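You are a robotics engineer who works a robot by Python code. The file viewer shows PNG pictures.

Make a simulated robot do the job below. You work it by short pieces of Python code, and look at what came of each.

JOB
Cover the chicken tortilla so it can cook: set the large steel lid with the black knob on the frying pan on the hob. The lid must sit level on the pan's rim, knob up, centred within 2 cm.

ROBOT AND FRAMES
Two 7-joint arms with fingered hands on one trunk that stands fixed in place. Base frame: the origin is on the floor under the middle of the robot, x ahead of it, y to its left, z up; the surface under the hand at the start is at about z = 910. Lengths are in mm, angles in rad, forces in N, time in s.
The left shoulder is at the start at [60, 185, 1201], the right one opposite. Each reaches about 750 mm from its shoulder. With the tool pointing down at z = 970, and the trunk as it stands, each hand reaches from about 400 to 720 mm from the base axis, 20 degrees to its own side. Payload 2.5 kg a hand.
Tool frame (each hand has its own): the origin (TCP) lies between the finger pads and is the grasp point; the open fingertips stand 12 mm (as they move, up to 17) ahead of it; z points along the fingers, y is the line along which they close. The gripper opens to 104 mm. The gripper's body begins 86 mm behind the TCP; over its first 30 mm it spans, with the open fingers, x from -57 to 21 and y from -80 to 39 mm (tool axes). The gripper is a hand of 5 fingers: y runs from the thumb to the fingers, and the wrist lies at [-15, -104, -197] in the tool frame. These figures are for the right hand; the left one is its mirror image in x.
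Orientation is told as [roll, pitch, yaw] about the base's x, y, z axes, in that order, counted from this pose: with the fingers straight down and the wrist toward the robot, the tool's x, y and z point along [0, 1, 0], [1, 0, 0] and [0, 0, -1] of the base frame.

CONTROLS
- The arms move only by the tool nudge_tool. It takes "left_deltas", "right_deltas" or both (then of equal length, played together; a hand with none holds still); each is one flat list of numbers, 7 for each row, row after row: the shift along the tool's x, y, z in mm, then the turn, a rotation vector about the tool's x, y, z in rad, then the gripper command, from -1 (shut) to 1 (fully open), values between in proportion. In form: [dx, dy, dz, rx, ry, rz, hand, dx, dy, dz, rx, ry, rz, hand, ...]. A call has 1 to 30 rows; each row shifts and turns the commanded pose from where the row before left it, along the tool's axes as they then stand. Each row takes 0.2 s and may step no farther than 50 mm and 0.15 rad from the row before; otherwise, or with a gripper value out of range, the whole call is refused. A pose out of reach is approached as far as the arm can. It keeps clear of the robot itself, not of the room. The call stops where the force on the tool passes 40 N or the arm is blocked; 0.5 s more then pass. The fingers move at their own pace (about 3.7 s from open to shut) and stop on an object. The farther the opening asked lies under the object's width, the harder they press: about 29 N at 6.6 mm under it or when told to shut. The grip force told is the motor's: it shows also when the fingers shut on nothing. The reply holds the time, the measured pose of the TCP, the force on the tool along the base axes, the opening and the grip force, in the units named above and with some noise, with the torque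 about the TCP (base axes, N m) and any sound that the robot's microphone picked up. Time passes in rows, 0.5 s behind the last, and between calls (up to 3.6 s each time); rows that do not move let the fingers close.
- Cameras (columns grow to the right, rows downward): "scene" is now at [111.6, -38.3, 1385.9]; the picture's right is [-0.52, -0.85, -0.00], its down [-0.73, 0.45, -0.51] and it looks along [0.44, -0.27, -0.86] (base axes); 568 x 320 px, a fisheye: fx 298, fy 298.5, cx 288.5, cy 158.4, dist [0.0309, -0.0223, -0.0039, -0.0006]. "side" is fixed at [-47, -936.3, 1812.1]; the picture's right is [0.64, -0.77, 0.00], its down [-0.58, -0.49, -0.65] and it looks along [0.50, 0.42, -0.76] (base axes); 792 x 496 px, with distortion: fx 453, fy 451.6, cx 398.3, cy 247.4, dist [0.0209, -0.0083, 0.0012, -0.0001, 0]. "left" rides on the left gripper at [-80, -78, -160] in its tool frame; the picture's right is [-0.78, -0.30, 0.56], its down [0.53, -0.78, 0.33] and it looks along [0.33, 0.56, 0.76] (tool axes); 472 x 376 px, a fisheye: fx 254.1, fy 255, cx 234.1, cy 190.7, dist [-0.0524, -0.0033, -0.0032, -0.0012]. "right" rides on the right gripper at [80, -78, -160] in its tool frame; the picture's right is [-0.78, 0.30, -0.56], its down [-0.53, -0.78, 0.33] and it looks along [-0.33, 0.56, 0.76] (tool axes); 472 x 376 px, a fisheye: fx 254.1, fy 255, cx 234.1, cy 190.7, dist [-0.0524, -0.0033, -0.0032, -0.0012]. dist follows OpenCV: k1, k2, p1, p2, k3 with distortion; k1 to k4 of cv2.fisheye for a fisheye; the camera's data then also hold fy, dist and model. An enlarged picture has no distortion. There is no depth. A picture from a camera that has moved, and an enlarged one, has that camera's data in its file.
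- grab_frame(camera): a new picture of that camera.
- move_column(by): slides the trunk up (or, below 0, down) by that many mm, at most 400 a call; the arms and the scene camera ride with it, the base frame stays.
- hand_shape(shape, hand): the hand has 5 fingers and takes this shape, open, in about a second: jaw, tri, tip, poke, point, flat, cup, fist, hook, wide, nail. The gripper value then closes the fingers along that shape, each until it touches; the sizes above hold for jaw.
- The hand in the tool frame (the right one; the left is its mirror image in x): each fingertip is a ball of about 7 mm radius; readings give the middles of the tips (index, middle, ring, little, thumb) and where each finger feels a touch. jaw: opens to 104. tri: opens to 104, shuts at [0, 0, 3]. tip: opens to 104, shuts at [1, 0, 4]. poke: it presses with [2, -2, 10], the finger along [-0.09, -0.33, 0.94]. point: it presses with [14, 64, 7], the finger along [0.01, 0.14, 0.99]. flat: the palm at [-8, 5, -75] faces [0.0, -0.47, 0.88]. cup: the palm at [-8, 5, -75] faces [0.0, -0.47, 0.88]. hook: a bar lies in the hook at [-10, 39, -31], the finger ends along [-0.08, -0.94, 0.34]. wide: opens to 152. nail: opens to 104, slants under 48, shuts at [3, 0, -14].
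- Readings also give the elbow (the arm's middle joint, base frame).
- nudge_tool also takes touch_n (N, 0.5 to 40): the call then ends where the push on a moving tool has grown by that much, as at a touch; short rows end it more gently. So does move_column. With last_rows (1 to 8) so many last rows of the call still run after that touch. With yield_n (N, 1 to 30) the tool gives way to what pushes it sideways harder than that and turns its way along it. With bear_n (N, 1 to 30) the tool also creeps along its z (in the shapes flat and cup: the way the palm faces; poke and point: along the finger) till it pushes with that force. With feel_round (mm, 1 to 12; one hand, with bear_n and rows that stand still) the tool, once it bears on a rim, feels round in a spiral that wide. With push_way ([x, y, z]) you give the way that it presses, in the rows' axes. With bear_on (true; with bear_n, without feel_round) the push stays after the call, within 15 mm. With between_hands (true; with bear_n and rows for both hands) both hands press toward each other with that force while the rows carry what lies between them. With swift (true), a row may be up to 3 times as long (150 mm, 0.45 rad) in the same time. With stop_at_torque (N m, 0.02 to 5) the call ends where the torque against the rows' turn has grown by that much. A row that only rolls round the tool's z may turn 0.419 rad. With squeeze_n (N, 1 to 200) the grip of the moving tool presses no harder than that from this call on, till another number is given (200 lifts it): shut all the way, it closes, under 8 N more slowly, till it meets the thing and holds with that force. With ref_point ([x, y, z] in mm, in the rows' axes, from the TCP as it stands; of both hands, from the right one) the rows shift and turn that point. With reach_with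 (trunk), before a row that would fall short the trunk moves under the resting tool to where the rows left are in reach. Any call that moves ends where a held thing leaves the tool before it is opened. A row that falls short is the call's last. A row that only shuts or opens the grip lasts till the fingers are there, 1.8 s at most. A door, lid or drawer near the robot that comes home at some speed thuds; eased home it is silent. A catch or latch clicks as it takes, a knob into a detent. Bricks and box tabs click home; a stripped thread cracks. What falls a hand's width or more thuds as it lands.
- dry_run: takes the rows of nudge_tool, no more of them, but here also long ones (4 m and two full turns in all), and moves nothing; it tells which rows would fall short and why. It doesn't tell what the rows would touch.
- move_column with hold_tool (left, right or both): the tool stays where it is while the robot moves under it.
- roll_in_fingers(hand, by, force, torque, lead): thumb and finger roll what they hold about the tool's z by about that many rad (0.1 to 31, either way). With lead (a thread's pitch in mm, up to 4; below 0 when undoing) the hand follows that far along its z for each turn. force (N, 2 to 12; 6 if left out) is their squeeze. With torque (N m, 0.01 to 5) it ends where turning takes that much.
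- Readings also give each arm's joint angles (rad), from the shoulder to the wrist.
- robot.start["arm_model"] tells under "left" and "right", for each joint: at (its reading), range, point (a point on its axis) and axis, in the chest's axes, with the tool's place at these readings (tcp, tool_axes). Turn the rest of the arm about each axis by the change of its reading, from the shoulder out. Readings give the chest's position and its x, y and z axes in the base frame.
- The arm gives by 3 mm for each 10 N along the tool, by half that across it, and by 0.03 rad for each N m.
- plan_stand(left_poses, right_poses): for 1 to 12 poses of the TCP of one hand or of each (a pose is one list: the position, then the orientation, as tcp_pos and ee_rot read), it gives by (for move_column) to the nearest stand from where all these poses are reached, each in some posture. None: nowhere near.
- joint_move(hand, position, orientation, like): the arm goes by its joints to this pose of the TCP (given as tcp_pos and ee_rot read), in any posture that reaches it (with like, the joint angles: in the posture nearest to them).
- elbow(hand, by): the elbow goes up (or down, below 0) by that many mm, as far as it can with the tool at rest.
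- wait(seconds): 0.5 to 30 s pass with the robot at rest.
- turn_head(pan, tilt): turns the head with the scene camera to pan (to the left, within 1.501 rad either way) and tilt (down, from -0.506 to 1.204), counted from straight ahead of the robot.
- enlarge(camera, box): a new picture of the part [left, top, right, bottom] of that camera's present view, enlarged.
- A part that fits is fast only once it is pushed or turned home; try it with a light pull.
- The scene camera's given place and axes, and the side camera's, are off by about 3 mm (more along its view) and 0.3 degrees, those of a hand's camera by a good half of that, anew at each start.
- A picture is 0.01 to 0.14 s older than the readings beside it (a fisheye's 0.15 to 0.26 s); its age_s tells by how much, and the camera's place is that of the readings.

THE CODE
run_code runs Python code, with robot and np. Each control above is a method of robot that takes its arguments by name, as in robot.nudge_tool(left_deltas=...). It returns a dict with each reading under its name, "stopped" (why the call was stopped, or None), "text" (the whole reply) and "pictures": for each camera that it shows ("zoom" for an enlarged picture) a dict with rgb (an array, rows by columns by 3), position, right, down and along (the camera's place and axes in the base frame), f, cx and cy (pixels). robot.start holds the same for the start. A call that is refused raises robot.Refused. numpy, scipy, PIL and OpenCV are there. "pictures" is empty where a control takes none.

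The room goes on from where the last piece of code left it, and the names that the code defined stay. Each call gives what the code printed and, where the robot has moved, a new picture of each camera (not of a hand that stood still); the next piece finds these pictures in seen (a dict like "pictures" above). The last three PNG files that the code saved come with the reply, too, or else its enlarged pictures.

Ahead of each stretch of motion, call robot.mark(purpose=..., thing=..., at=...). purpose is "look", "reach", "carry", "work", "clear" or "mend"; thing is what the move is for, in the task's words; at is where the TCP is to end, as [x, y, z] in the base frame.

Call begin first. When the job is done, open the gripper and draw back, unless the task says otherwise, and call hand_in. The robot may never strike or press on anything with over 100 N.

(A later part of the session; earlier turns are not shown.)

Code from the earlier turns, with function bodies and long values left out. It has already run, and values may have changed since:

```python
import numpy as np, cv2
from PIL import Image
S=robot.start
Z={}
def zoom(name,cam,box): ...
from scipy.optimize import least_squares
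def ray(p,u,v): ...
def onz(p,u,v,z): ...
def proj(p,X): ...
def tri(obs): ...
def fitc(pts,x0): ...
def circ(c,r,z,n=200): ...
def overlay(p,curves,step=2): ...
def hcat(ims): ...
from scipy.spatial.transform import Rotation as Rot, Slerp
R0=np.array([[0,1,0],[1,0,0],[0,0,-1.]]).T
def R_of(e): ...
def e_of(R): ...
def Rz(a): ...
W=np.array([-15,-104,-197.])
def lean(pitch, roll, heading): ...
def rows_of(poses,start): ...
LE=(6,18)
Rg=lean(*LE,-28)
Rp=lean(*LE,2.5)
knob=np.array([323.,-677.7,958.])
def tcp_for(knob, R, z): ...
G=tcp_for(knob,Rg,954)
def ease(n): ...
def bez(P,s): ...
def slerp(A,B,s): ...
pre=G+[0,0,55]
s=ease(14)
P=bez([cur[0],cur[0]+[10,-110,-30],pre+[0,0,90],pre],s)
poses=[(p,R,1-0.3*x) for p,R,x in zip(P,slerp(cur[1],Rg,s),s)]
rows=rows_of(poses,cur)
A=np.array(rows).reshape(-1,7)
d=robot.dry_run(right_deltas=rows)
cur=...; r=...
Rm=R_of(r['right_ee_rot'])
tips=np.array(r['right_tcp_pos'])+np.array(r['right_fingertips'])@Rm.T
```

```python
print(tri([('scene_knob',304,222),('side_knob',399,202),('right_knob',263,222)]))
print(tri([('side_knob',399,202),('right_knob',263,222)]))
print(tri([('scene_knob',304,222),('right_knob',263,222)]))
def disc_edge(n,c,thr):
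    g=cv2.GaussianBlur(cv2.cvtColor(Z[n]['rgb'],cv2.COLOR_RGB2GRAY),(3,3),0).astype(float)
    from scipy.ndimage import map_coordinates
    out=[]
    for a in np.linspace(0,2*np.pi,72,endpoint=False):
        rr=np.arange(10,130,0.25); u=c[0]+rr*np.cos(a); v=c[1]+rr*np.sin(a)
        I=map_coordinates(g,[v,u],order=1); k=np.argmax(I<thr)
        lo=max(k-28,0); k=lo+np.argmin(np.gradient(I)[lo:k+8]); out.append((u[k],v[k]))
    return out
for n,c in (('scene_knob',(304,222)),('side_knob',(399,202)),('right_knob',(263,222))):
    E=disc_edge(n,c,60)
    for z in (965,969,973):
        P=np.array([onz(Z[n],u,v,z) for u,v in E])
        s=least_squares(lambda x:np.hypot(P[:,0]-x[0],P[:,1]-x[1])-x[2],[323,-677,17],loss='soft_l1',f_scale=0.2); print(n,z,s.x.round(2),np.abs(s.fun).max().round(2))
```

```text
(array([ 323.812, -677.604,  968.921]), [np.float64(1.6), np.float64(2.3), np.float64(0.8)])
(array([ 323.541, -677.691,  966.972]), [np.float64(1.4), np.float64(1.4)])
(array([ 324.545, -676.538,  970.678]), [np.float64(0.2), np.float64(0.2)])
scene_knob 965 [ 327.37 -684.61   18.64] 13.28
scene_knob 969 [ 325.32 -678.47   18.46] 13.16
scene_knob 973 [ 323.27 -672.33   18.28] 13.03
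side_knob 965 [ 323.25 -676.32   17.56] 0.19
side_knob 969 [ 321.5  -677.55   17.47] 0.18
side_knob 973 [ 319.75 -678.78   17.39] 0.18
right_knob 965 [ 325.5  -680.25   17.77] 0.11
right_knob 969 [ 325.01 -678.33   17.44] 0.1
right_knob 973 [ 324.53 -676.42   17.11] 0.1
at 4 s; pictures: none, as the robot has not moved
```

```python
def brief(r):
    for k in ('stopped','time','right_tcp_pos','right_ee_rot','right_force','right_ft_torque','right_finger_gap','right_grip_force','right_fingertips','right_joint angles','right_elbow'): print(k,r.get(k))
def show(r): print('\n'.join(l for l in r['text'].split('\n') if not l.startswith('left_')))
def meas(r): return np.array(r['right_tcp_pos'],float),R_of(r['right_ee_rot'])
knob=np.array([324.5,-677.7,958.]); G=tcp_for(knob,Rg,954)
cur=meas(r); s=ease(6)
poses=[(cur[0]+(G-cur[0])*x,cur[1],0.7-0.2*x) for x in s]+[(G,cur[1],-1)]*2
r=robot.nudge_tool(right_deltas=rows_of(poses,cur)); show(r); print(G)
zoom('right_g','right',[150,130,330,310]); zoom('scene_g','scene',[438,35,508,100]); zoom('side_g','side',[372,310,462,400]);
```

```text
time: 8.1
right_tcp_pos: [329.9, -675.4, 953.1]
right_ee_rot: [0.316, -0.106, -1.034]
right_force: [0.9, -1.1, -1.8]
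right_mean force: [0.65, 0.0, -0.81]
right_ft_torque: [0.04, 0.0, 0.04]
right_finger_gap: 18.7
right_grip_force: 29.1
right_shape: jaw
right_fingertips: [[6.2, 13.0, 1.7], [-11.2, 13.2, 0.4], [-26.4, 22.3, -0.9], [-43.3, 40.2, -12.1], [1.9, 6.4, -5.7]]
right_touch: [-, [-14.0, 13.3, -4.6], [-27.7, 22.3, -7.5], -, -]
right_joint angles: [1.056, 1.824, -1.555, 1.264, 1.721, -0.347, 0.613]
right_elbow: [17.9, -449.4, 1222.6]
right joints allow a turn about the tool's z of: [0.0, 0.0]
trunk travel left (down, up): [-756.0, 94.0]
chest position: [4.4, -4.4, 1200.2]
chest axes: [[1.0, 0.0001, -0.0033], [-0.0001, 1.0, 0.0032], [0.0033, -0.0032, 1.0]]
head pan, tilt: [-0.548, 1.03]
stopped in row 8 (right hand): the held thing left the tool; the commanded pose is now the measured one
[ 329.464 -675.266  954.   ]
right_g {'position': array([ 303.7, -580. , 1121.7]), 'right': array([-0.647, -0.693,  0.318]), 'down': array([-0.717,  0.412, -0.562]), 'along': array([ 0.258, -0.592, -0.764]), 'f': 572.7, 'cx': 218.5, 'cy': 152.8, 'age_s': 0.228, 'rgb': (472, 472, 3)}
scene_g {'position': array([ 112. ,  -39.4, 1385.9]), 'right': array([-0.521, -0.854, -0.001]), 'down': array([-0.733,  0.448, -0.511]), 'along': array([ 0.437, -0.266, -0.859]), 'f': 1368.5, 'cx': -755.3, 'cy': 802.6, 'age_s': 0.205, 'rgb': (568, 568, 3)}
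side_g {'position': array([ -47. , -936.3, 1812.1]), 'right': array([ 0.643, -0.766,  0.   ]), 'down': array([-0.58 , -0.487, -0.653]), 'along': array([ 0.5  ,  0.42 , -0.757]), 'f': 2511.1, 'cx': 292.4, 'cy': -347.6, 'age_s': 0.024, 'rgb': (498, 792, 3)}
at 9 s; pictures: scene, right, side, right_g.png, scene_g.png, side_g.png
```

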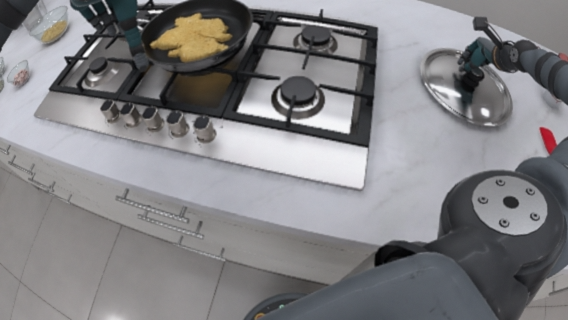

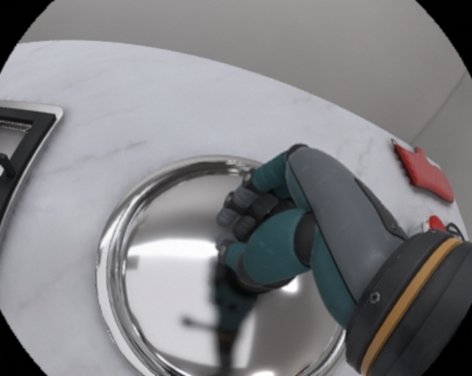

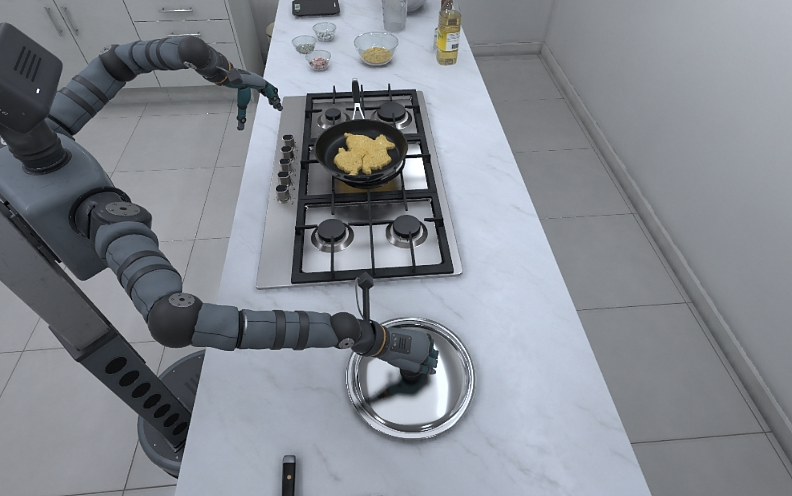

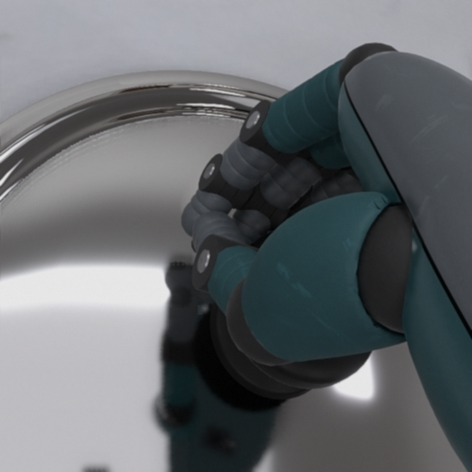

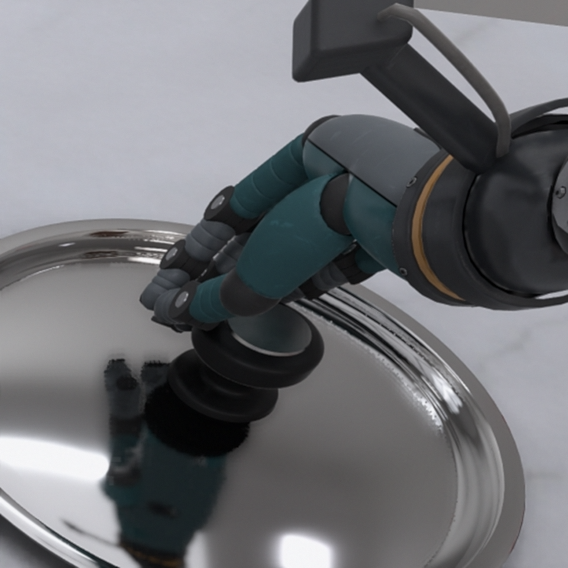

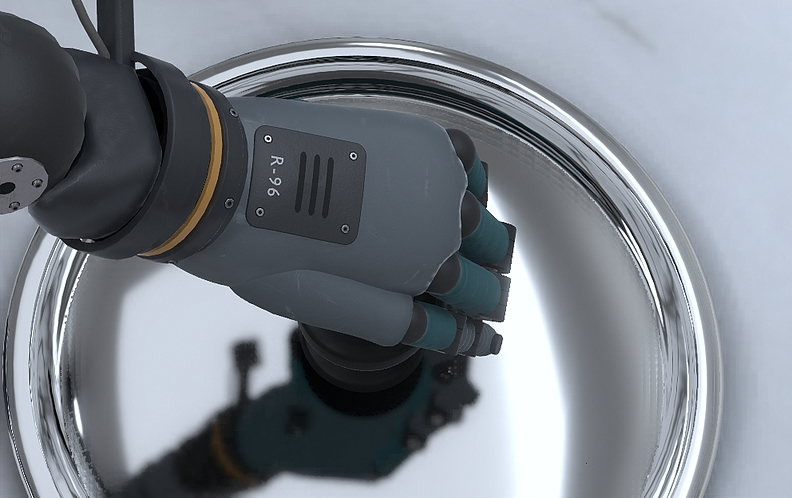

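```python
cur=meas(r)
k=onz(Z['scene_g'],268,328,969); print(k, cur[1].T@(k-[0,0,10]-cur[0]))
tips=cur[0]+np.array(r['right_fingertips'])@cur[1].T; print(tips, np.linalg.norm(tips[:,:2]-k[:2],axis=1))
for t in ([-14.0, 13.3, -4.6], [-27.7, 22.3, -7.5]):
    q=cur[0]+cur[1]@t; print(q,np.linalg.norm(q[:2]-k[:2]))
zoom('side_lid2','side',[336,300,486,450]); zoom('scene_g2','scene',[448,52,492,96]);
```

```text
[ 296.033 -686.203  969.   ] [-30.826  -7.366 -17.146]
[[ 342.012 -683.197  954.785]
 [ 327.78  -692.411  950.657]
 [ 319.834 -708.099  948.152]
 [ 311.849 -732.899  955.409]
 [ 332.859 -680.305  959.752]] [46.077 32.348 32.34  49.302 37.295]
[ 323.998 -694.299  954.529] 29.113601768356773
[ 316.692 -709.246  953.988] 30.947572604856944
side_lid2 {'position': array([ -47. , -936.3, 1812.1]), 'right': array([ 0.643, -0.766,  0.   ]), 'down': array([-0.58 , -0.487, -0.653]), 'along': array([ 0.5  ,  0.42 , -0.757]), 'f': 1510.1, 'cx': 353.7, 'cy': -175.7, 'age_s': 0.024, 'rgb': (498, 792, 3)}
scene_g2 {'position': array([ 112. ,  -39.4, 1385.9]), 'right': array([-0.521, -0.854, -0.001]), 'down': array([-0.733,  0.448, -0.511]), 'along': array([ 0.437, -0.266, -0.859]), 'f': 2118.9, 'cx': -1247.0, 'cy': 999.5, 'age_s': 0.205, 'rgb': (568, 568, 3)}
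at 9 s; pictures: side_lid2.png, scene_g2.png
```

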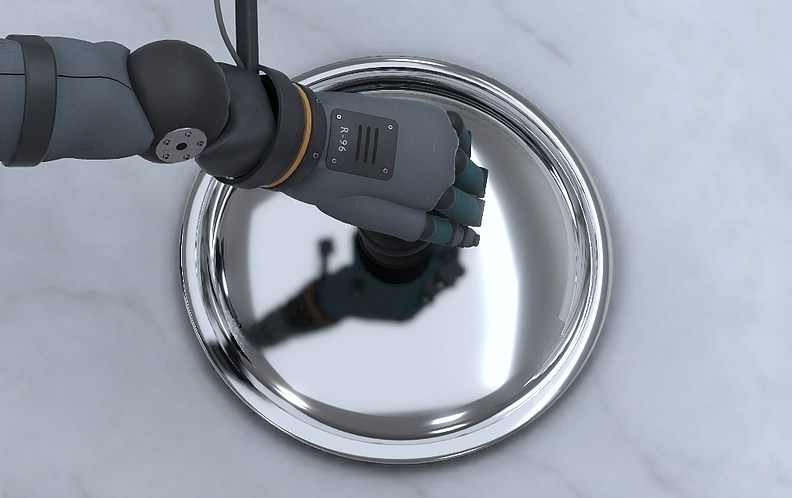

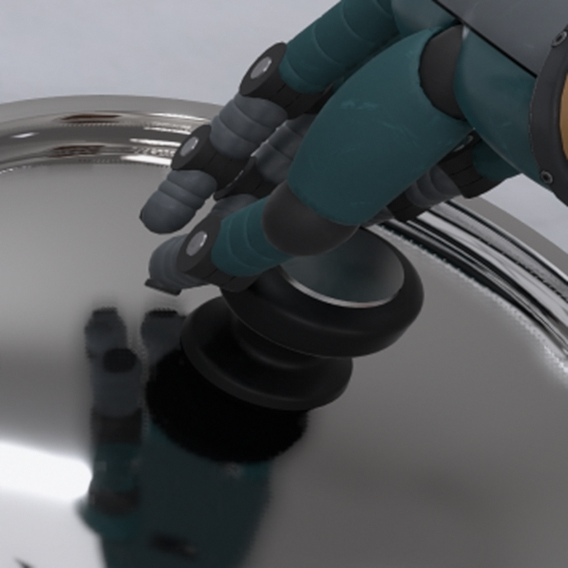

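```python
knob=np.array([295.5,-685.5,953.])
def tcp_for(knob,R,z,x=-1.0):
    A=np.array([R[:,0],R[:,1],[0,0,1.]]); d=np.linalg.solve(A,[x,0,knob[2]-z]); return knob-d
G=tcp_for(knob,Rg,954); print(G)
ex=Rg[:,0].copy(); ex[2]=0; ex/=np.linalg.norm(ex)
pre=G+[0,0,48]; s=ease(8)
P=bez([cur[0],cur[0]+ex*10+[0,0,25],cur[0]+[0,0,50],pre],s)
robot.mark(purpose='mend',thing='large steel lid with the black knob',at=[float(x) for x in pre])
r=robot.nudge_tool(right_deltas=rows_of([(p,Rg,1.0) for p in P],cur)); show(r)
if not r['stopped']:
    r=robot.hand_shape(shape='tri',hand='right'); show(r)
zoom('right_k3','right',[150,140,330,320]); zoom('scene_k3','scene',[438,25,518,100]); zoom('side_k3','side',[365,310,455,400]);
```

```text
[ 296.071 -685.042  954.   ]
time: 11.2
right_tcp_pos: [296.6, -684.9, 1002.1]
right_ee_rot: [0.316, -0.106, -1.034]
right_force: [-0.4, -0.3, 0.0]
right_ft_torque: [0.01, 0.02, 0.02]
right_finger_gap: 98.8
right_grip_force: 0.2
right_shape: jaw
right_fingertips: [[7.1, 57.9, 2.2], [-10.6, 58.3, 3.8], [-26.9, 60.2, 0.5], [-42.7, 54.2, -17.0], [0.9, -60.5, 1.9]]
right_joint angles: [1.129, 1.957, -1.484, 1.302, 1.813, -0.494, 0.45]
right_elbow: [-12.4, -440.7, 1236.2]
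right joints allow a turn about the tool's z of: [1.571, 0.0]
trunk travel left (down, up): [-756.0, 94.0]
chest position: [3.0, -3.3, 1200.0]
chest axes: [[1.0, 0.0, -0.0026], [0.0, 1.0, 0.0028], [0.0026, -0.0028, 1.0]]
head pan, tilt: [-0.548, 1.03]
time: 12.1
right_tcp_pos: [296.6, -684.9, 1002.2]
right_ee_rot: [0.312, -0.107, -1.037]
right_force: [0.2, -0.2, 0.6]
right_ft_torque: [0.03, -0.03, -0.01]
right_finger_gap: 97.3
right_grip_force: 0.1
right_shape: tri
right_fingertips: [[8.6, 58.6, 2.9], [-8.6, 59.2, 4.2], [-25.4, -7.4, -49.8], [-36.2, -9.7, -56.9], [-0.2, -59.8, 1.0]]
right_joint angles: [1.129, 1.957, -1.482, 1.302, 1.812, -0.494, 0.452]
right_elbow: [-12.4, -440.7, 1236.2]
trunk travel left (down, up): [-756.0, 94.0]
chest position: [3.1, -3.3, 1200.0]
chest axes: [[1.0, 0.0, -0.0027], [0.0, 1.0, 0.0028], [0.0027, -0.0028, 1.0]]
head pan, tilt: [-0.548, 1.03]
right_k3 {'position': array([ 270.1, -589.7, 1170.9]), 'right': array([-0.648, -0.692,  0.319]), 'down': array([-0.717,  0.413, -0.561]), 'along': array([ 0.256, -0.592, -0.764]), 'f': 561.9, 'cx': 218.3, 'cy': 125.8, 'age_s': 0.253, 'rgb': (472, 472, 3)}
scene_k3 {'position': array([ 111.5,  -39.2, 1385.9]), 'right': array([-0.521, -0.854, -0.001]), 'down': array([-0.733,  0.448, -0.512]), 'along': array([ 0.437, -0.266, -0.859]), 'f': 1134.1, 'cx': -626.0, 'cy': 752.2, 'age_s': 0.207, 'rgb': (568, 568, 3)}
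side_k3 {'position': array([ -47. , -936.3, 1812.1]), 'right': array([ 0.643, -0.766,  0.   ]), 'down': array([-0.58 , -0.487, -0.653]), 'along': array([ 0.5  ,  0.42 , -0.757]), 'f': 2511.1, 'cx': 331.1, 'cy': -347.6, 'age_s': 0.036, 'rgb': (498, 792, 3)}
at 14 s; pictures: scene, right, side, right_k3.png, scene_k3.png, side_k3.png
```

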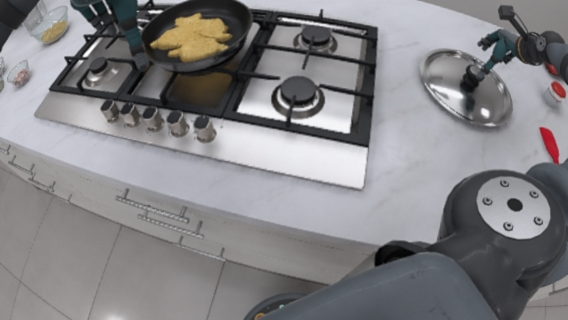

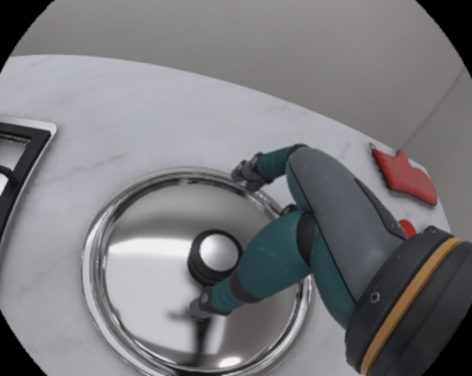

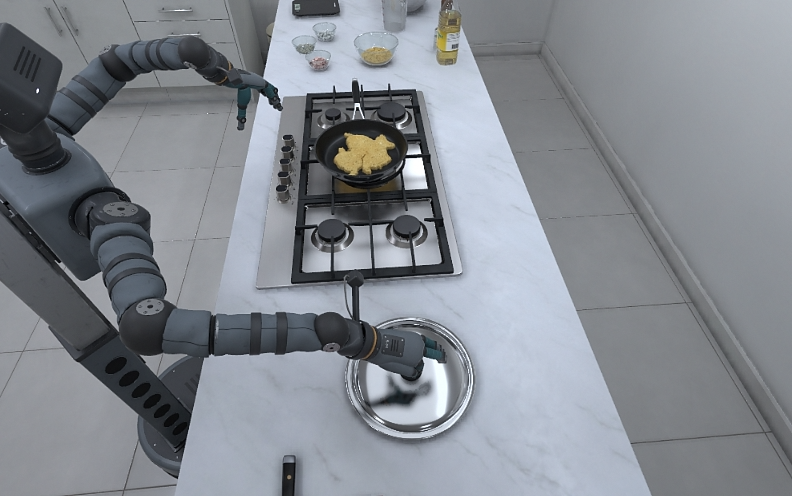

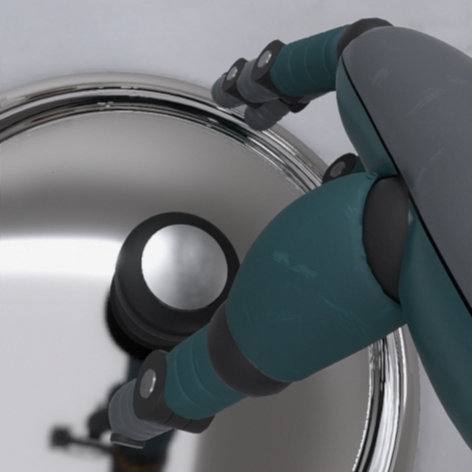

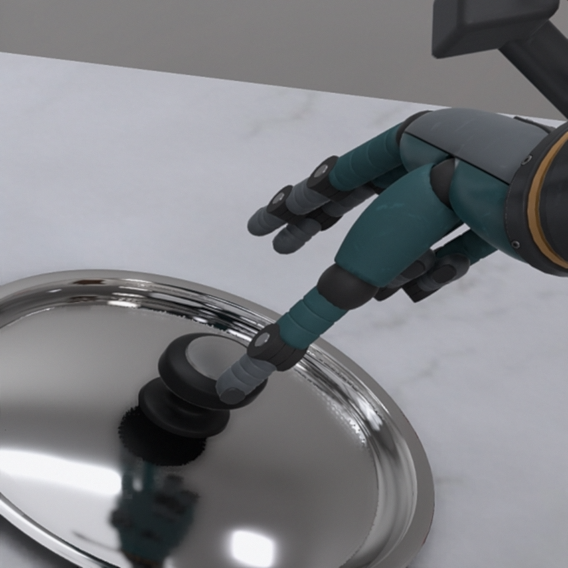

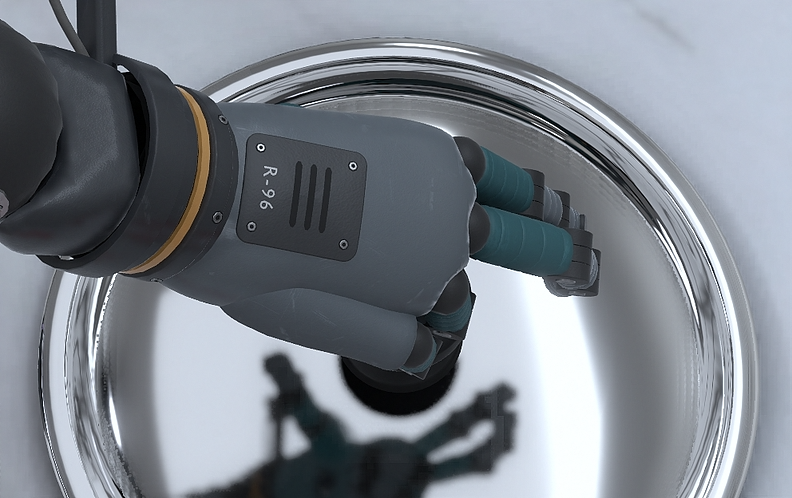

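```python
cur=meas(r)
zoom('right_k4','right',[175,212,255,292])
c=proj(Z['right_k4'],onz(Z['right_k3'],184,267,968.5))[0]; print(c)
E=disc_edge('right_k4',c,60)
for z in (965,968.5,972):
    P=np.array([onz(Z['right_k4'],u,v,z) for u,v in E])
    s=least_squares(lambda x:np.hypot(P[:,0]-x[0],P[:,1]-x[1])-x[2],[296,-686,17],loss='soft_l1',f_scale=0.2); print(z,s.x.round(2),np.abs(s.fun).max().round(2))
tips=cur[0]+np.array(r['right_fingertips'])@cur[1].T
ims=[]
for n in ('right_k3','scene_k3','side_k3'):
    im=Z[n]['rgb'].copy()
    for q in proj(Z[n],tips): cv2.circle(im,tuple(int(round(x)) for x in q),3,(255,0,0),-1)
    p=dict(Z[n]); p['rgb']=im
    ims.append(overlay(p,[(circ((296,-685.5),17.5,968.5+48),(255,255,0)),(circ((296,-685.5),26,962+48),(0,255,0)),(circ((296,-685.5),25,955+48),(0,255,255))],4))
Image.fromarray(hcat(ims)).save('o1.png')
# hinge points on the plane of each finger's camera-side face
def onx(n,u,v,x):
    o,d=ray(Z[n],u,v); o=cur[1].T@(o-cur[0]); d=cur[1].T@d; return o+d*(x-o[0])/d[0]
print('ring hinge',onx('right_k3',337,168,-19))
for nm,a,b in (('idx DIP',(233,72),(279,198)),('idx PIP',(264,58),(321,171)),('thumb IP',(148,382),(262,339))):
    X,e=tri([('right_k3',*a),('scene_k3',*b)]); print(nm,cur[1].T@(X-cur[0]),e)
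```

```text
right_k4 {'position': array([ 270.1, -589.6, 1171. ]), 'right': array([-0.648, -0.692,  0.318]), 'down': array([-0.717,  0.413, -0.561]), 'along': array([ 0.257, -0.592, -0.764]), 'f': 1349.2, 'cx': 348.0, 'cy': -113.4, 'age_s': 0.238, 'rgb': (472, 472, 3)}
[266.412 225.777]
965 [ 296.38 -689.87   17.6 ] 0.12
968.5 [ 295.93 -688.16   17.31] 0.12
972 [ 295.48 -686.46   17.01] 0.12
ring hinge [-19.     25.594 -38.541]
idx DIP [ 18.918  52.043 -16.572] [np.float64(0.6), np.float64(0.6)]
idx PIP [ 21.111  42.231 -41.528] [np.float64(0.4), np.float64(0.4)]
thumb IP [ 11.587 -53.62  -21.761] [np.float64(0.3), np.float64(0.3)]
at 16 s; pictures: right_k4.png, o1.png
```

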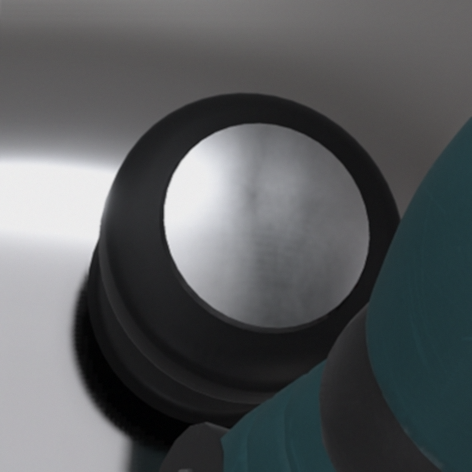

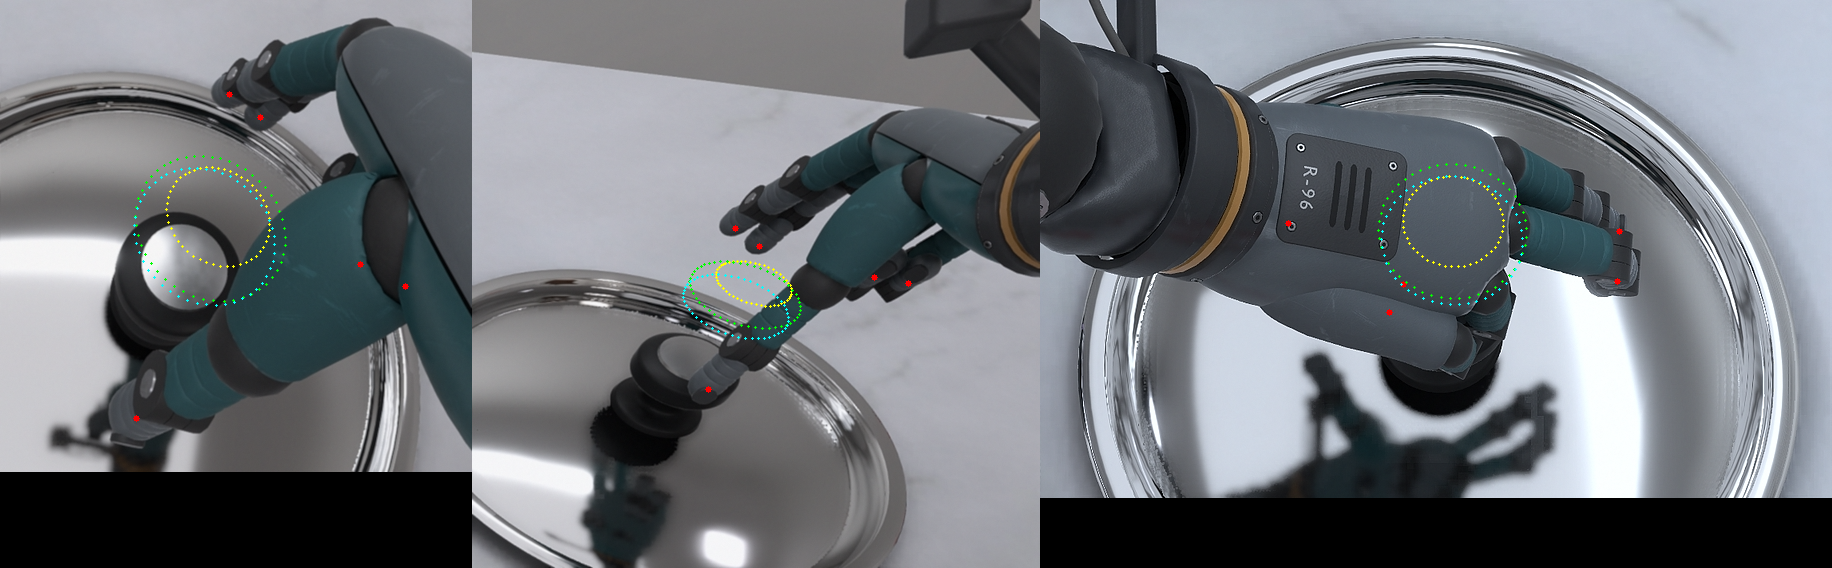

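```python
knob=np.array([296.0,-688.0,959.]); G=tcp_for(knob,Rg,953.5,x=1.2); print(G)
s=ease(6)
poses=[(cur[0]+(G-cur[0])*x,cur[1],1-0.55*x) for x in s]+[(G,cur[1],-1)]
robot.mark(purpose='reach',thing='large steel lid with the black knob',at=[float(x) for x in G])
r=robot.nudge_tool(right_deltas=rows_of(poses,cur),squeeze_n=12); show(r)
zoom('right_g3','right',[175,150,305,280]); zoom('scene_g3','scene',[448,48,498,98]); zoom('side_g3','side',[336,300,486,450]);
```

```text
[ 296.754 -688.227  953.5  ]
time: 21.0
right_tcp_pos: [298.0, -686.6, 953.7]
right_ee_rot: [0.316, -0.107, -1.036]
right_force: [0.1, -0.9, -1.3]
right_ft_torque: [-0.01, -0.01, -0.04]
right_finger_gap: 41.9
right_grip_force: 12.1
right_shape: tri
right_fingertips: [[8.6, 28.0, 3.7], [-8.6, 24.9, 2.8], [-24.4, -5.7, -64.1], [-35.4, -6.2, -68.9], [-0.8, -27.6, 3.0]]
right_touch: [[6.8, 23.4, 3.3], [-6.9, 24.1, -1.0], -, -, [0.6, -25.9, -4.9]]
right_joint angles: [1.171, 1.888, -1.676, 1.246, 1.911, -0.347, 0.377]
right_elbow: [-0.1, -448.3, 1226.0]
right joints allow a turn about the tool's z of: [0.0, 0.0]
trunk travel left (down, up): [-756.0, 94.0]
chest position: [4.2, -4.0, 1201.4]
chest axes: [[1.0, 0.0, -0.0031], [0.0, 1.0, 0.0037], [0.0031, -0.0037, 1.0]]
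head pan, tilt: [-0.548, 1.03]
right_g3 {'position': array([ 270.6, -591.5, 1122.1]), 'right': array([-0.649, -0.692,  0.318]), 'down': array([-0.717,  0.415, -0.561]), 'along': array([ 0.256, -0.591, -0.765]), 'f': 852.8, 'cx': 213.2, 'cy': 144.4, 'age_s': 0.249, 'rgb': (472, 472, 3)}
scene_g3 {'position': array([ 112.1,  -40.4, 1385.8]), 'right': array([-0.521, -0.854, -0.002]), 'down': array([-0.733,  0.449, -0.511]), 'along': array([ 0.437, -0.265, -0.86 ]), 'f': 1955.9, 'cx': -1167.7, 'cy': 961.0, 'age_s': 0.2, 'rgb': (568, 568, 3)}
side_g3 {'position': array([ -47. , -936.3, 1812.1]), 'right': array([ 0.643, -0.766,  0.   ]), 'down': array([-0.58 , -0.487, -0.653]), 'along': array([ 0.5  ,  0.42 , -0.757]), 'f': 1510.1, 'cx': 353.7, 'cy': -175.7, 'age_s': 0.019, 'rgb': (498, 792, 3)}
at 21 s; pictures: scene, right, side, right_g3.png, scene_g3.png, side_g3.png
```

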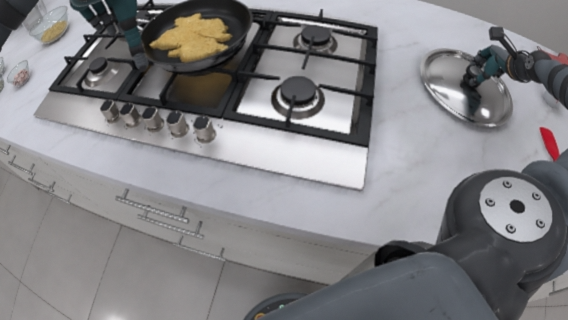

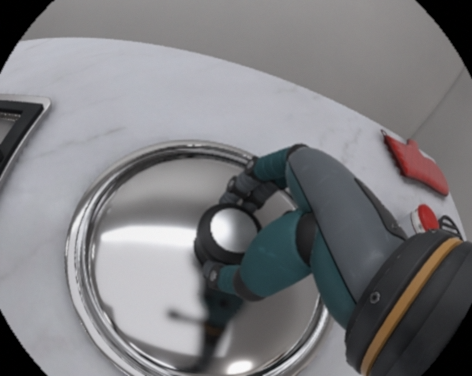

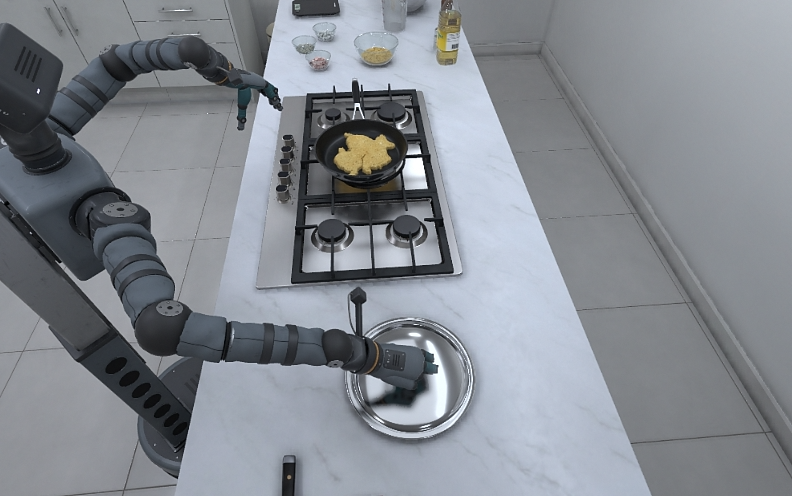

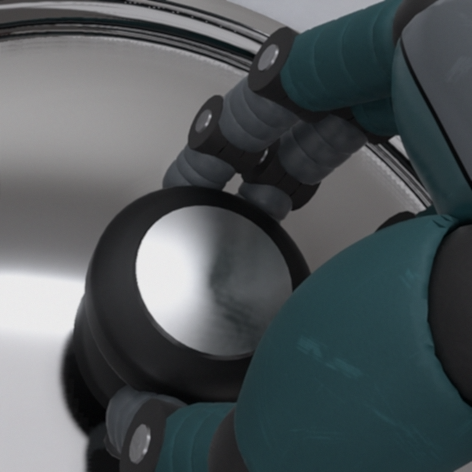

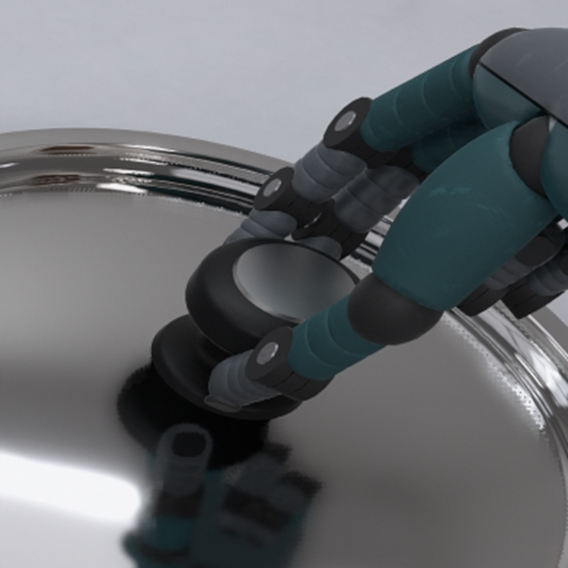

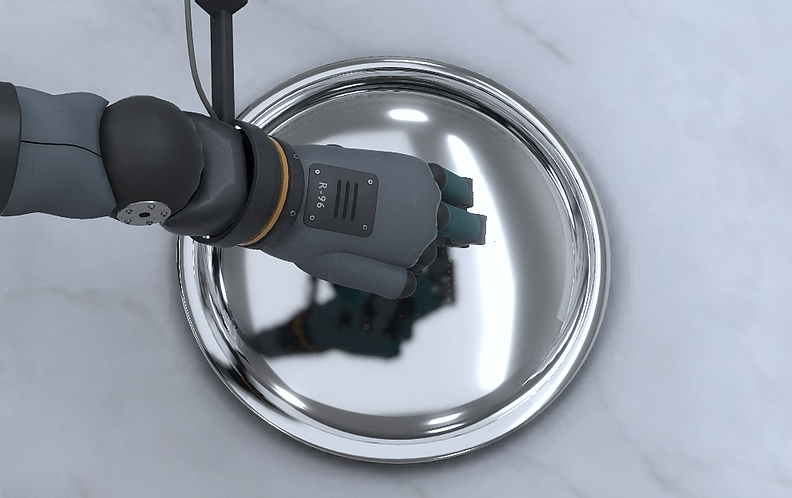

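```python
r_grasp=r; cur=meas(r); Gm=cur[0].copy()
s=ease(7); up=cur[0]+[0,0,35]
robot.mark(purpose='carry',thing='large steel lid with the black knob',at=[717.,-157.,1040.])
r=robot.nudge_tool(right_deltas=rows_of([(cur[0]+(up-cur[0])*x,cur[1],-1) for x in s],cur)); show(r)
zoom('right_l1','right',[175,150,305,280]); zoom('scene_l1','scene',[415,22,530,130]); zoom('side_l1','side',[336,295,486,445]);
```

```text
time: 23.4
right_tcp_pos: [296.6, -686.0, 988.6]
right_ee_rot: [0.316, -0.107, -1.036]
right_force: [-0.6, 0.8, -5.7]
right_ft_torque: [-0.02, -0.04, -0.03]
right_finger_gap: 41.7
right_grip_force: 11.9
right_shape: tri
right_fingertips: [[8.6, 28.0, 3.7], [-8.6, 24.9, 2.8], [-25.4, -4.1, -66.4], [-36.5, -5.8, -71.4], [0.9, -28.1, 3.1]]
right_touch: [[6.5, 23.7, 3.0], [-7.6, 23.7, -1.2], -, -, [1.8, -26.2, -5.1]]
right_joint angles: [1.136, 1.941, -1.534, 1.286, 1.84, -0.454, 0.429]
right_elbow: [-10.9, -446.5, 1236.8]
right joints allow a turn about the tool's z of: [0.0, 0.0]
trunk travel left (down, up): [-756.0, 94.0]
chest position: [4.1, -4.0, 1201.4]
chest axes: [[1.0, 0.0, -0.003], [0.0, 1.0, 0.0037], [0.003, -0.0037, 1.0]]
head pan, tilt: [-0.548, 1.03]
right_l1 {'position': array([ 269.8, -591.5, 1157.2]), 'right': array([-0.648, -0.693,  0.318]), 'down': array([-0.717,  0.412, -0.562]), 'along': array([ 0.258, -0.592, -0.763]), 'f': 852.8, 'cx': 213.2, 'cy': 144.4, 'age_s': 0.246, 'rgb': (472, 472, 3)}
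scene_l1 {'position': array([ 112. ,  -40.4, 1385.8]), 'right': array([-0.521, -0.854, -0.002]), 'down': array([-0.733,  0.449, -0.511]), 'along': array([ 0.437, -0.265, -0.86 ]), 'f': 809.8, 'cx': -365.3, 'cy': 587.7, 'age_s': 0.197, 'rgb': (568, 568, 3)}
side_l1 {'position': array([ -47. , -936.3, 1812.1]), 'right': array([ 0.643, -0.766,  0.   ]), 'down': array([-0.58 , -0.487, -0.653]), 'along': array([ 0.5  ,  0.42 , -0.757]), 'f': 1509.4, 'cx': 353.7, 'cy': -158.9, 'age_s': 0.016, 'rgb': (498, 792, 3)}
at 23 s; pictures: scene, right, side, right_l1.png, scene_l1.png, side_l1.png
```

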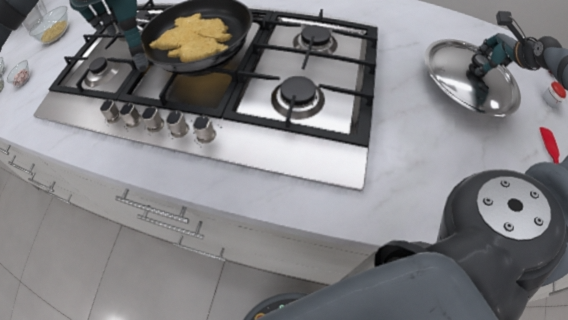

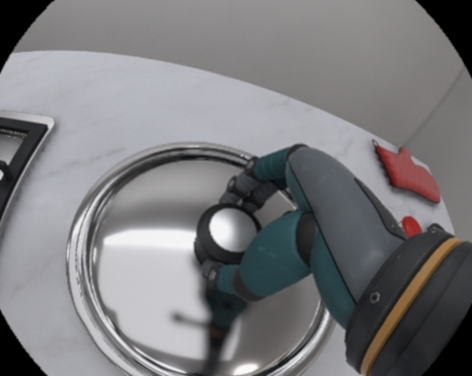

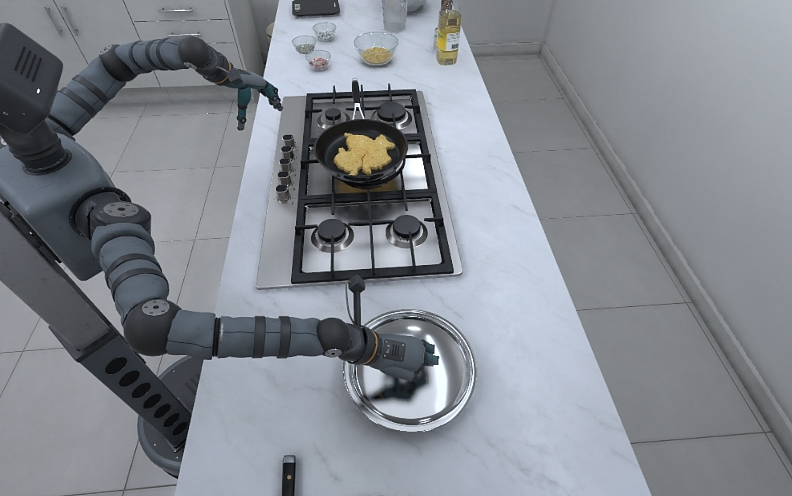

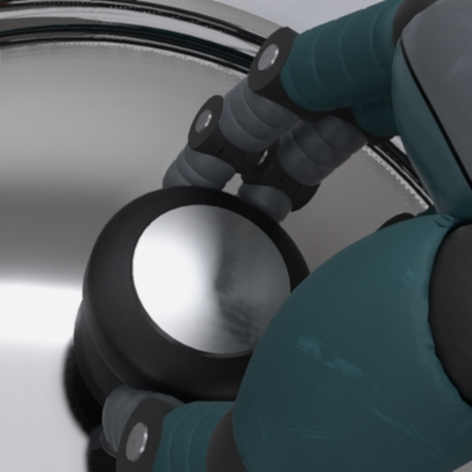

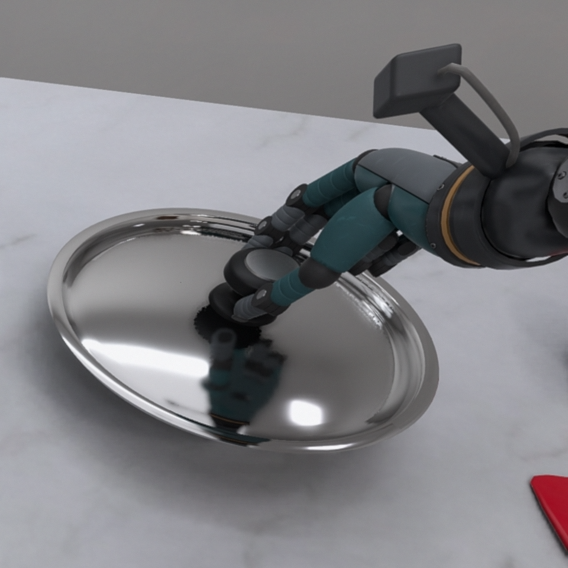

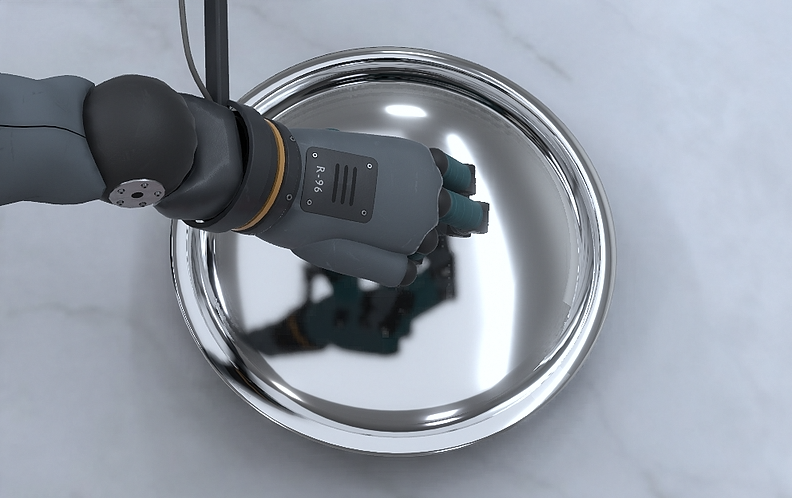

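```python
cur=meas(r)
kt=Rg.T@(np.array([296.5,-687.5,926.])-Gm); print('lid rim centre in tool',kt)
panc=np.array([716.,-157.5,1010.])
T=panc-Rp@kt; print('TCP seated',T)
hov=T+[0,0,36]
s=ease(22)
P=bez([cur[0],cur[0]+[10,10,150],hov+[-60,-130,55],hov],s)
Rs=slerp(cur[1],Rp,s)
for p,R in zip(P,Rs):
    c=p+R@kt; print(p.round(0),'lid bottom',round(c[2]-16),'to pan',np.linalg.norm(c[:2]-panc[:2]).round(0),'cam',(p+R@[80,-78,-160]).round(0),'wrist',(p+R@W).round(0))
Lt=np.array(r['left_tcp_pos'])+np.array(r['left_fingertips'])@R_of(r['left_ee_rot']).T; print(Lt)
rows=rows_of([(p,R,-1) for p,R in zip(P,Rs)],cur); A=np.array(rows).reshape(-1,7)
print(np.linalg.norm(A[:,:3],axis=1).max(),np.linalg.norm(A[:,3:6],axis=1).max())
print(robot.dry_run(right_deltas=rows)['text'])
zoom('side_pan2','side',[305,110,415,195]); zoom('left_pan2','left',[228,30,398,185]); zoom('scene_pan2','scene',[135,0,265,85]);
```

```text
lid rim centre in tool [-10.177  -2.881  25.661]
TCP seated [ 716.836 -155.963 1037.7  ]
[ 297. -686.  992.] lid bottom 949 to pan 676.0 cam [ 270. -589. 1160.] wrist [ 169. -619. 1163.]
[ 299. -684. 1003.] lid bottom 959 to pan 673.0 cam [ 271. -588. 1171.] wrist [ 170. -618. 1173.]
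[ 304. -678. 1019.] lid bottom 975 to pan 665.0 cam [ 275. -582. 1187.] wrist [ 175. -614. 1190.]
[ 315. -666. 1038.] lid bottom 994 to pan 649.0 cam [ 285. -571. 1205.] wrist [ 185. -604. 1208.]
[ 332. -647. 1055.] lid bottom 1011 to pan 624.0 cam [ 299. -552. 1223.] wrist [ 200. -588. 1226.]
[ 354. -622. 1071.] lid bottom 1027 to pan 591.0 cam [ 319. -528. 1238.] wrist [ 221. -567. 1241.]
[ 380. -592. 1083.] lid bottom 1040 to pan 551.0 cam [ 342. -500. 1251.] wrist [ 245. -541. 1254.]
[ 409. -559. 1093.] lid bottom 1050 to pan 507.0 cam [ 368. -468. 1261.] wrist [ 273. -512. 1264.]
[ 440. -523. 1101.] lid bottom 1057 to pan 460.0 cam [ 396. -433. 1269.] wrist [ 302. -481. 1272.]
[ 472. -484. 1106.] lid bottom 1063 to pan 409.0 cam [ 425. -396. 1274.] wrist [ 333. -448. 1277.]
[ 505. -445. 1109.] lid bottom 1066 to pan 358.0 cam [ 455. -359. 1277.] wrist [ 365. -413. 1280.]
[ 538. -405. 1111.] lid bottom 1067 to pan 307.0 cam [ 485. -321. 1278.] wrist [ 397. -379. 1281.]
[ 570. -366. 1110.] lid bottom 1066 to pan 256.0 cam [ 513. -284. 1278.] wrist [ 428. -345. 1281.]
[ 600. -328. 1108.] lid bottom 1064 to pan 208.0 cam [ 540. -248. 1276.] wrist [ 457. -312. 1279.]
[ 627. -292. 1105.] lid bottom 1061 to pan 163.0 cam [ 565. -214. 1272.] wrist [ 484. -281. 1275.]
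[ 652. -259. 1100.] lid bottom 1056 to pan 122.0 cam [ 587. -183. 1268.] wrist [ 508. -252. 1271.]
[ 673. -229. 1095.] lid bottom 1051 to pan 86.0 cam [ 606. -155. 1263.] wrist [ 529. -226. 1266.]
[ 690. -204. 1089.] lid bottom 1046 to pan 55.0 cam [ 621. -131. 1257.] wrist [ 546. -204. 1260.]
[ 702. -183. 1084.] lid bottom 1040 to pan 31.0 cam [ 633. -112. 1251.] wrist [ 558. -186. 1254.]
[ 711. -168. 1079.] lid bottom 1035 to pan 14.0 cam [ 640.  -98. 1246.] wrist [ 567. -173. 1249.]
[ 715. -159. 1075.] lid bottom 1031 to pan 3.0 cam [ 644.  -89. 1243.] wrist [ 572. -165. 1246.]
[ 717. -156. 1074.] lid bottom 1030 to pan 0.0 cam [ 646.  -86. 1241.] wrist [ 573. -162. 1245.]
[[ 552.59   -35.597 1155.222]
 [ 554.786  -18.296 1153.932]
 [ 555.598   -1.799 1157.747]
 [ 552.155   13.082 1176.872]
 [ 435.993  -29.498 1156.478]]
51.549377836739126 0.037666288503250725
every row is in reach
right fingertips at the last pose, as now bent (base frame): [[748.0, -164.0, 1075.0], [737.0, -178.0, 1070.0], [689.0, -192.0, 1127.0], [681.0, -203.0, 1128.0], [696.0, -144.0, 1067.0]]
side_pan2 {'position': array([ -47. , -936.3, 1812.1]), 'right': array([ 0.643, -0.766,  0.   ]), 'down': array([-0.58 , -0.487, -0.653]), 'along': array([ 0.5  ,  0.42 , -0.757]), 'f': 2650.2, 'cx': 619.8, 'cy': 805.4, 'age_s': 0.016, 'rgb': (498, 792, 3)}
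left_pan2 {'position': array([ 419.6, -109.9, 1318.1]), 'right': array([-0.298, -0.775, -0.557]), 'down': array([-0.777,  0.536, -0.33 ]), 'along': array([ 0.555,  0.334, -0.762]), 'f': 456.1, 'cx': 12.9, 'cy': 465.0, 'age_s': 0.171, 'rgb': (472, 472, 3)}
scene_pan2 {'position': array([ 112. ,  -40.4, 1385.8]), 'right': array([-0.521, -0.854, -0.002]), 'down': array([-0.733,  0.449, -0.511]), 'along': array([ 0.437, -0.265, -0.86 ]), 'f': 1040.4, 'cx': 651.5, 'cy': 750.2, 'age_s': 0.197, 'rgb': (568, 568, 3)}
at 23 s; pictures: scene, side, side_pan2.png, left_pan2.png, scene_pan2.png
```

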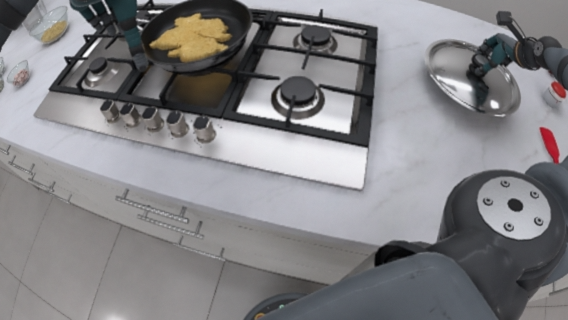

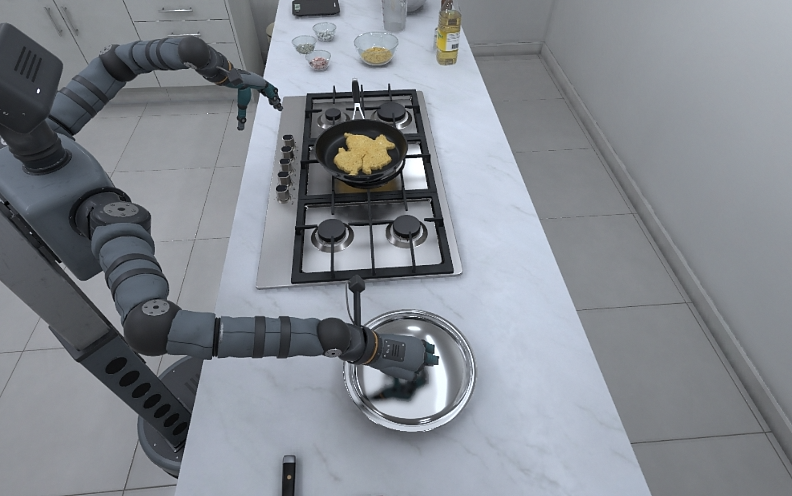

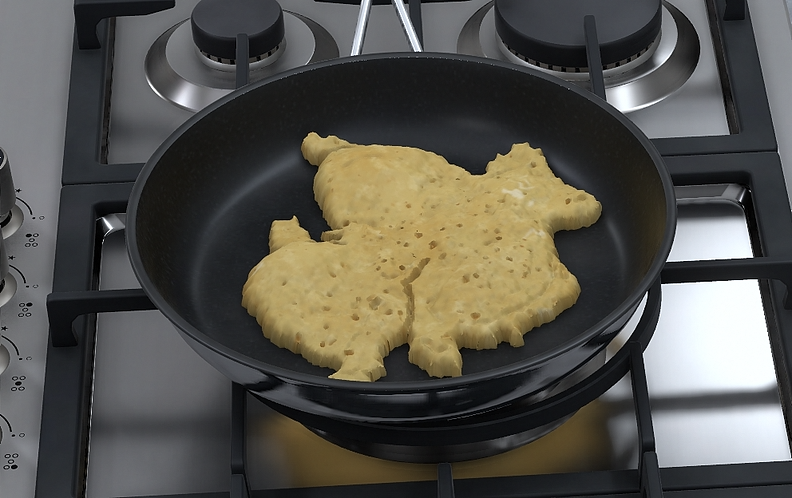

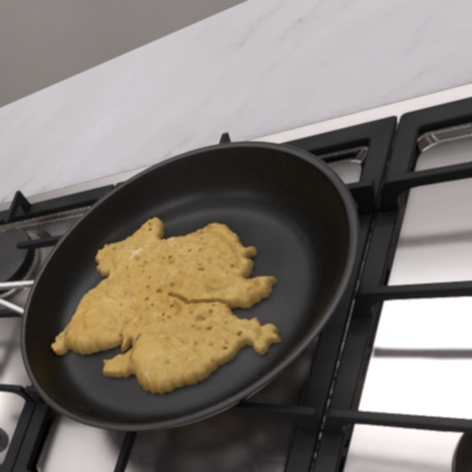

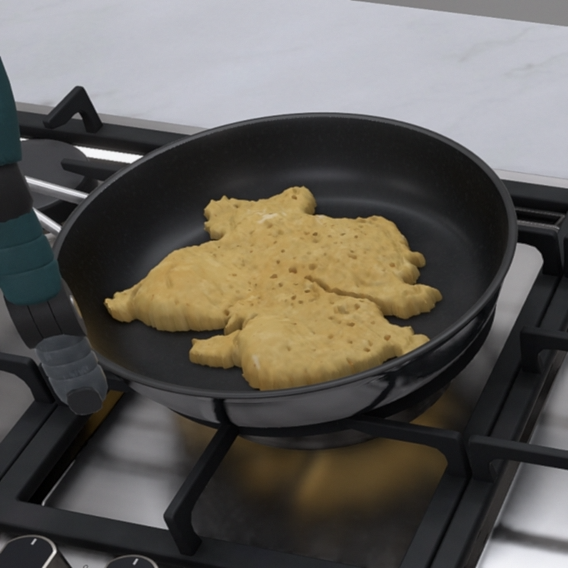

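```python
s=ease(28)
P=bez([cur[0],cur[0]+[10,10,150],hov+[-60,-130,55],hov],s)
rows=rows_of([(p,R,-1) for p,R in zip(P,slerp(cur[1],Rp,s))],cur)
robot.mark(purpose='carry',thing='large steel lid with the black knob',at=[float(x) for x in T])
r=robot.nudge_tool(right_deltas=rows); show(r)
zoom('right_h','right',[175,150,305,280])
zoom('side_h','side',[305,105,415,190]); zoom('left_h','left',[210,5,400,185]); zoom('scene_h','scene',[130,0,265,85]);
```

```text
time: 29.5
right_tcp_pos: [722.7, -157.7, 1073.4]
right_ee_rot: [0.318, -0.104, -0.513]
right_force: [0.8, 0.1, -4.5]
right_ft_torque: [0.02, 0.0, 0.02]
right_finger_gap: 41.5
right_grip_force: 11.8
right_shape: tri
right_fingertips: [[8.5, 28.4, 4.7], [-8.6, 24.9, 2.8], [-25.4, -4.1, -66.4], [-36.5, -5.8, -71.4], [-0.5, -27.8, 3.0]]
right_touch: [[6.8, 23.8, 3.1], [-6.8, 24.7, -0.6], -, -, [2.6, -26.5, -5.0]]
right_joint angles: [1.489, 0.195, -0.937, 0.611, 0.627, -1.112, 0.953]
right_elbow: [328.1, -222.8, 1188.8]
right joints allow a turn about the tool's z of: [0.175, -0.698]
trunk travel left (down, up): [-756.0, 94.0]
chest position: [8.4, -1.0, 1200.3]
chest axes: [[1.0, 0.0, -0.006], [0.0, 1.0, 0.0007], [0.006, -0.0007, 1.0]]
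head pan, tilt: [-0.548, 1.03]
right_h {'position': array([ 651.6,  -87. , 1241.4]), 'right': array([-0.217, -0.923,  0.317]), 'down': array([-0.827,  0.001, -0.562]), 'along': array([ 0.519, -0.384, -0.764]), 'f': 852.8, 'cx': 213.2, 'cy': 144.4, 'age_s': 0.255, 'rgb': (472, 472, 3)}
side_h {'position': array([ -47. , -936.3, 1812.1]), 'right': array([ 0.643, -0.766,  0.   ]), 'down': array([-0.58 , -0.487, -0.653]), 'along': array([ 0.5  ,  0.42 , -0.757]), 'f': 2650.2, 'cx': 619.8, 'cy': 834.9, 'age_s': 0.025, 'rgb': (498, 792, 3)}
left_h {'position': array([ 419.9, -109.3, 1318.1]), 'right': array([-0.298, -0.775, -0.557]), 'down': array([-0.777,  0.536, -0.33 ]), 'along': array([ 0.555,  0.334, -0.762]), 'f': 367.6, 'cx': 44.8, 'cy': 478.0, 'age_s': 0.18, 'rgb': (472, 472, 3)}
scene_h {'position': array([ 116.2,  -36.3, 1385.7]), 'right': array([-0.521, -0.854,  0.003]), 'down': array([-0.735,  0.447, -0.51 ]), 'along': array([ 0.434, -0.268, -0.86 ]), 'f': 994.0, 'cx': 647.7, 'cy': 731.9, 'age_s': 0.206, 'rgb': (568, 568, 3)}
at 29 s; pictures: scene, right, side, side_h.png, left_h.png, scene_h.png
```

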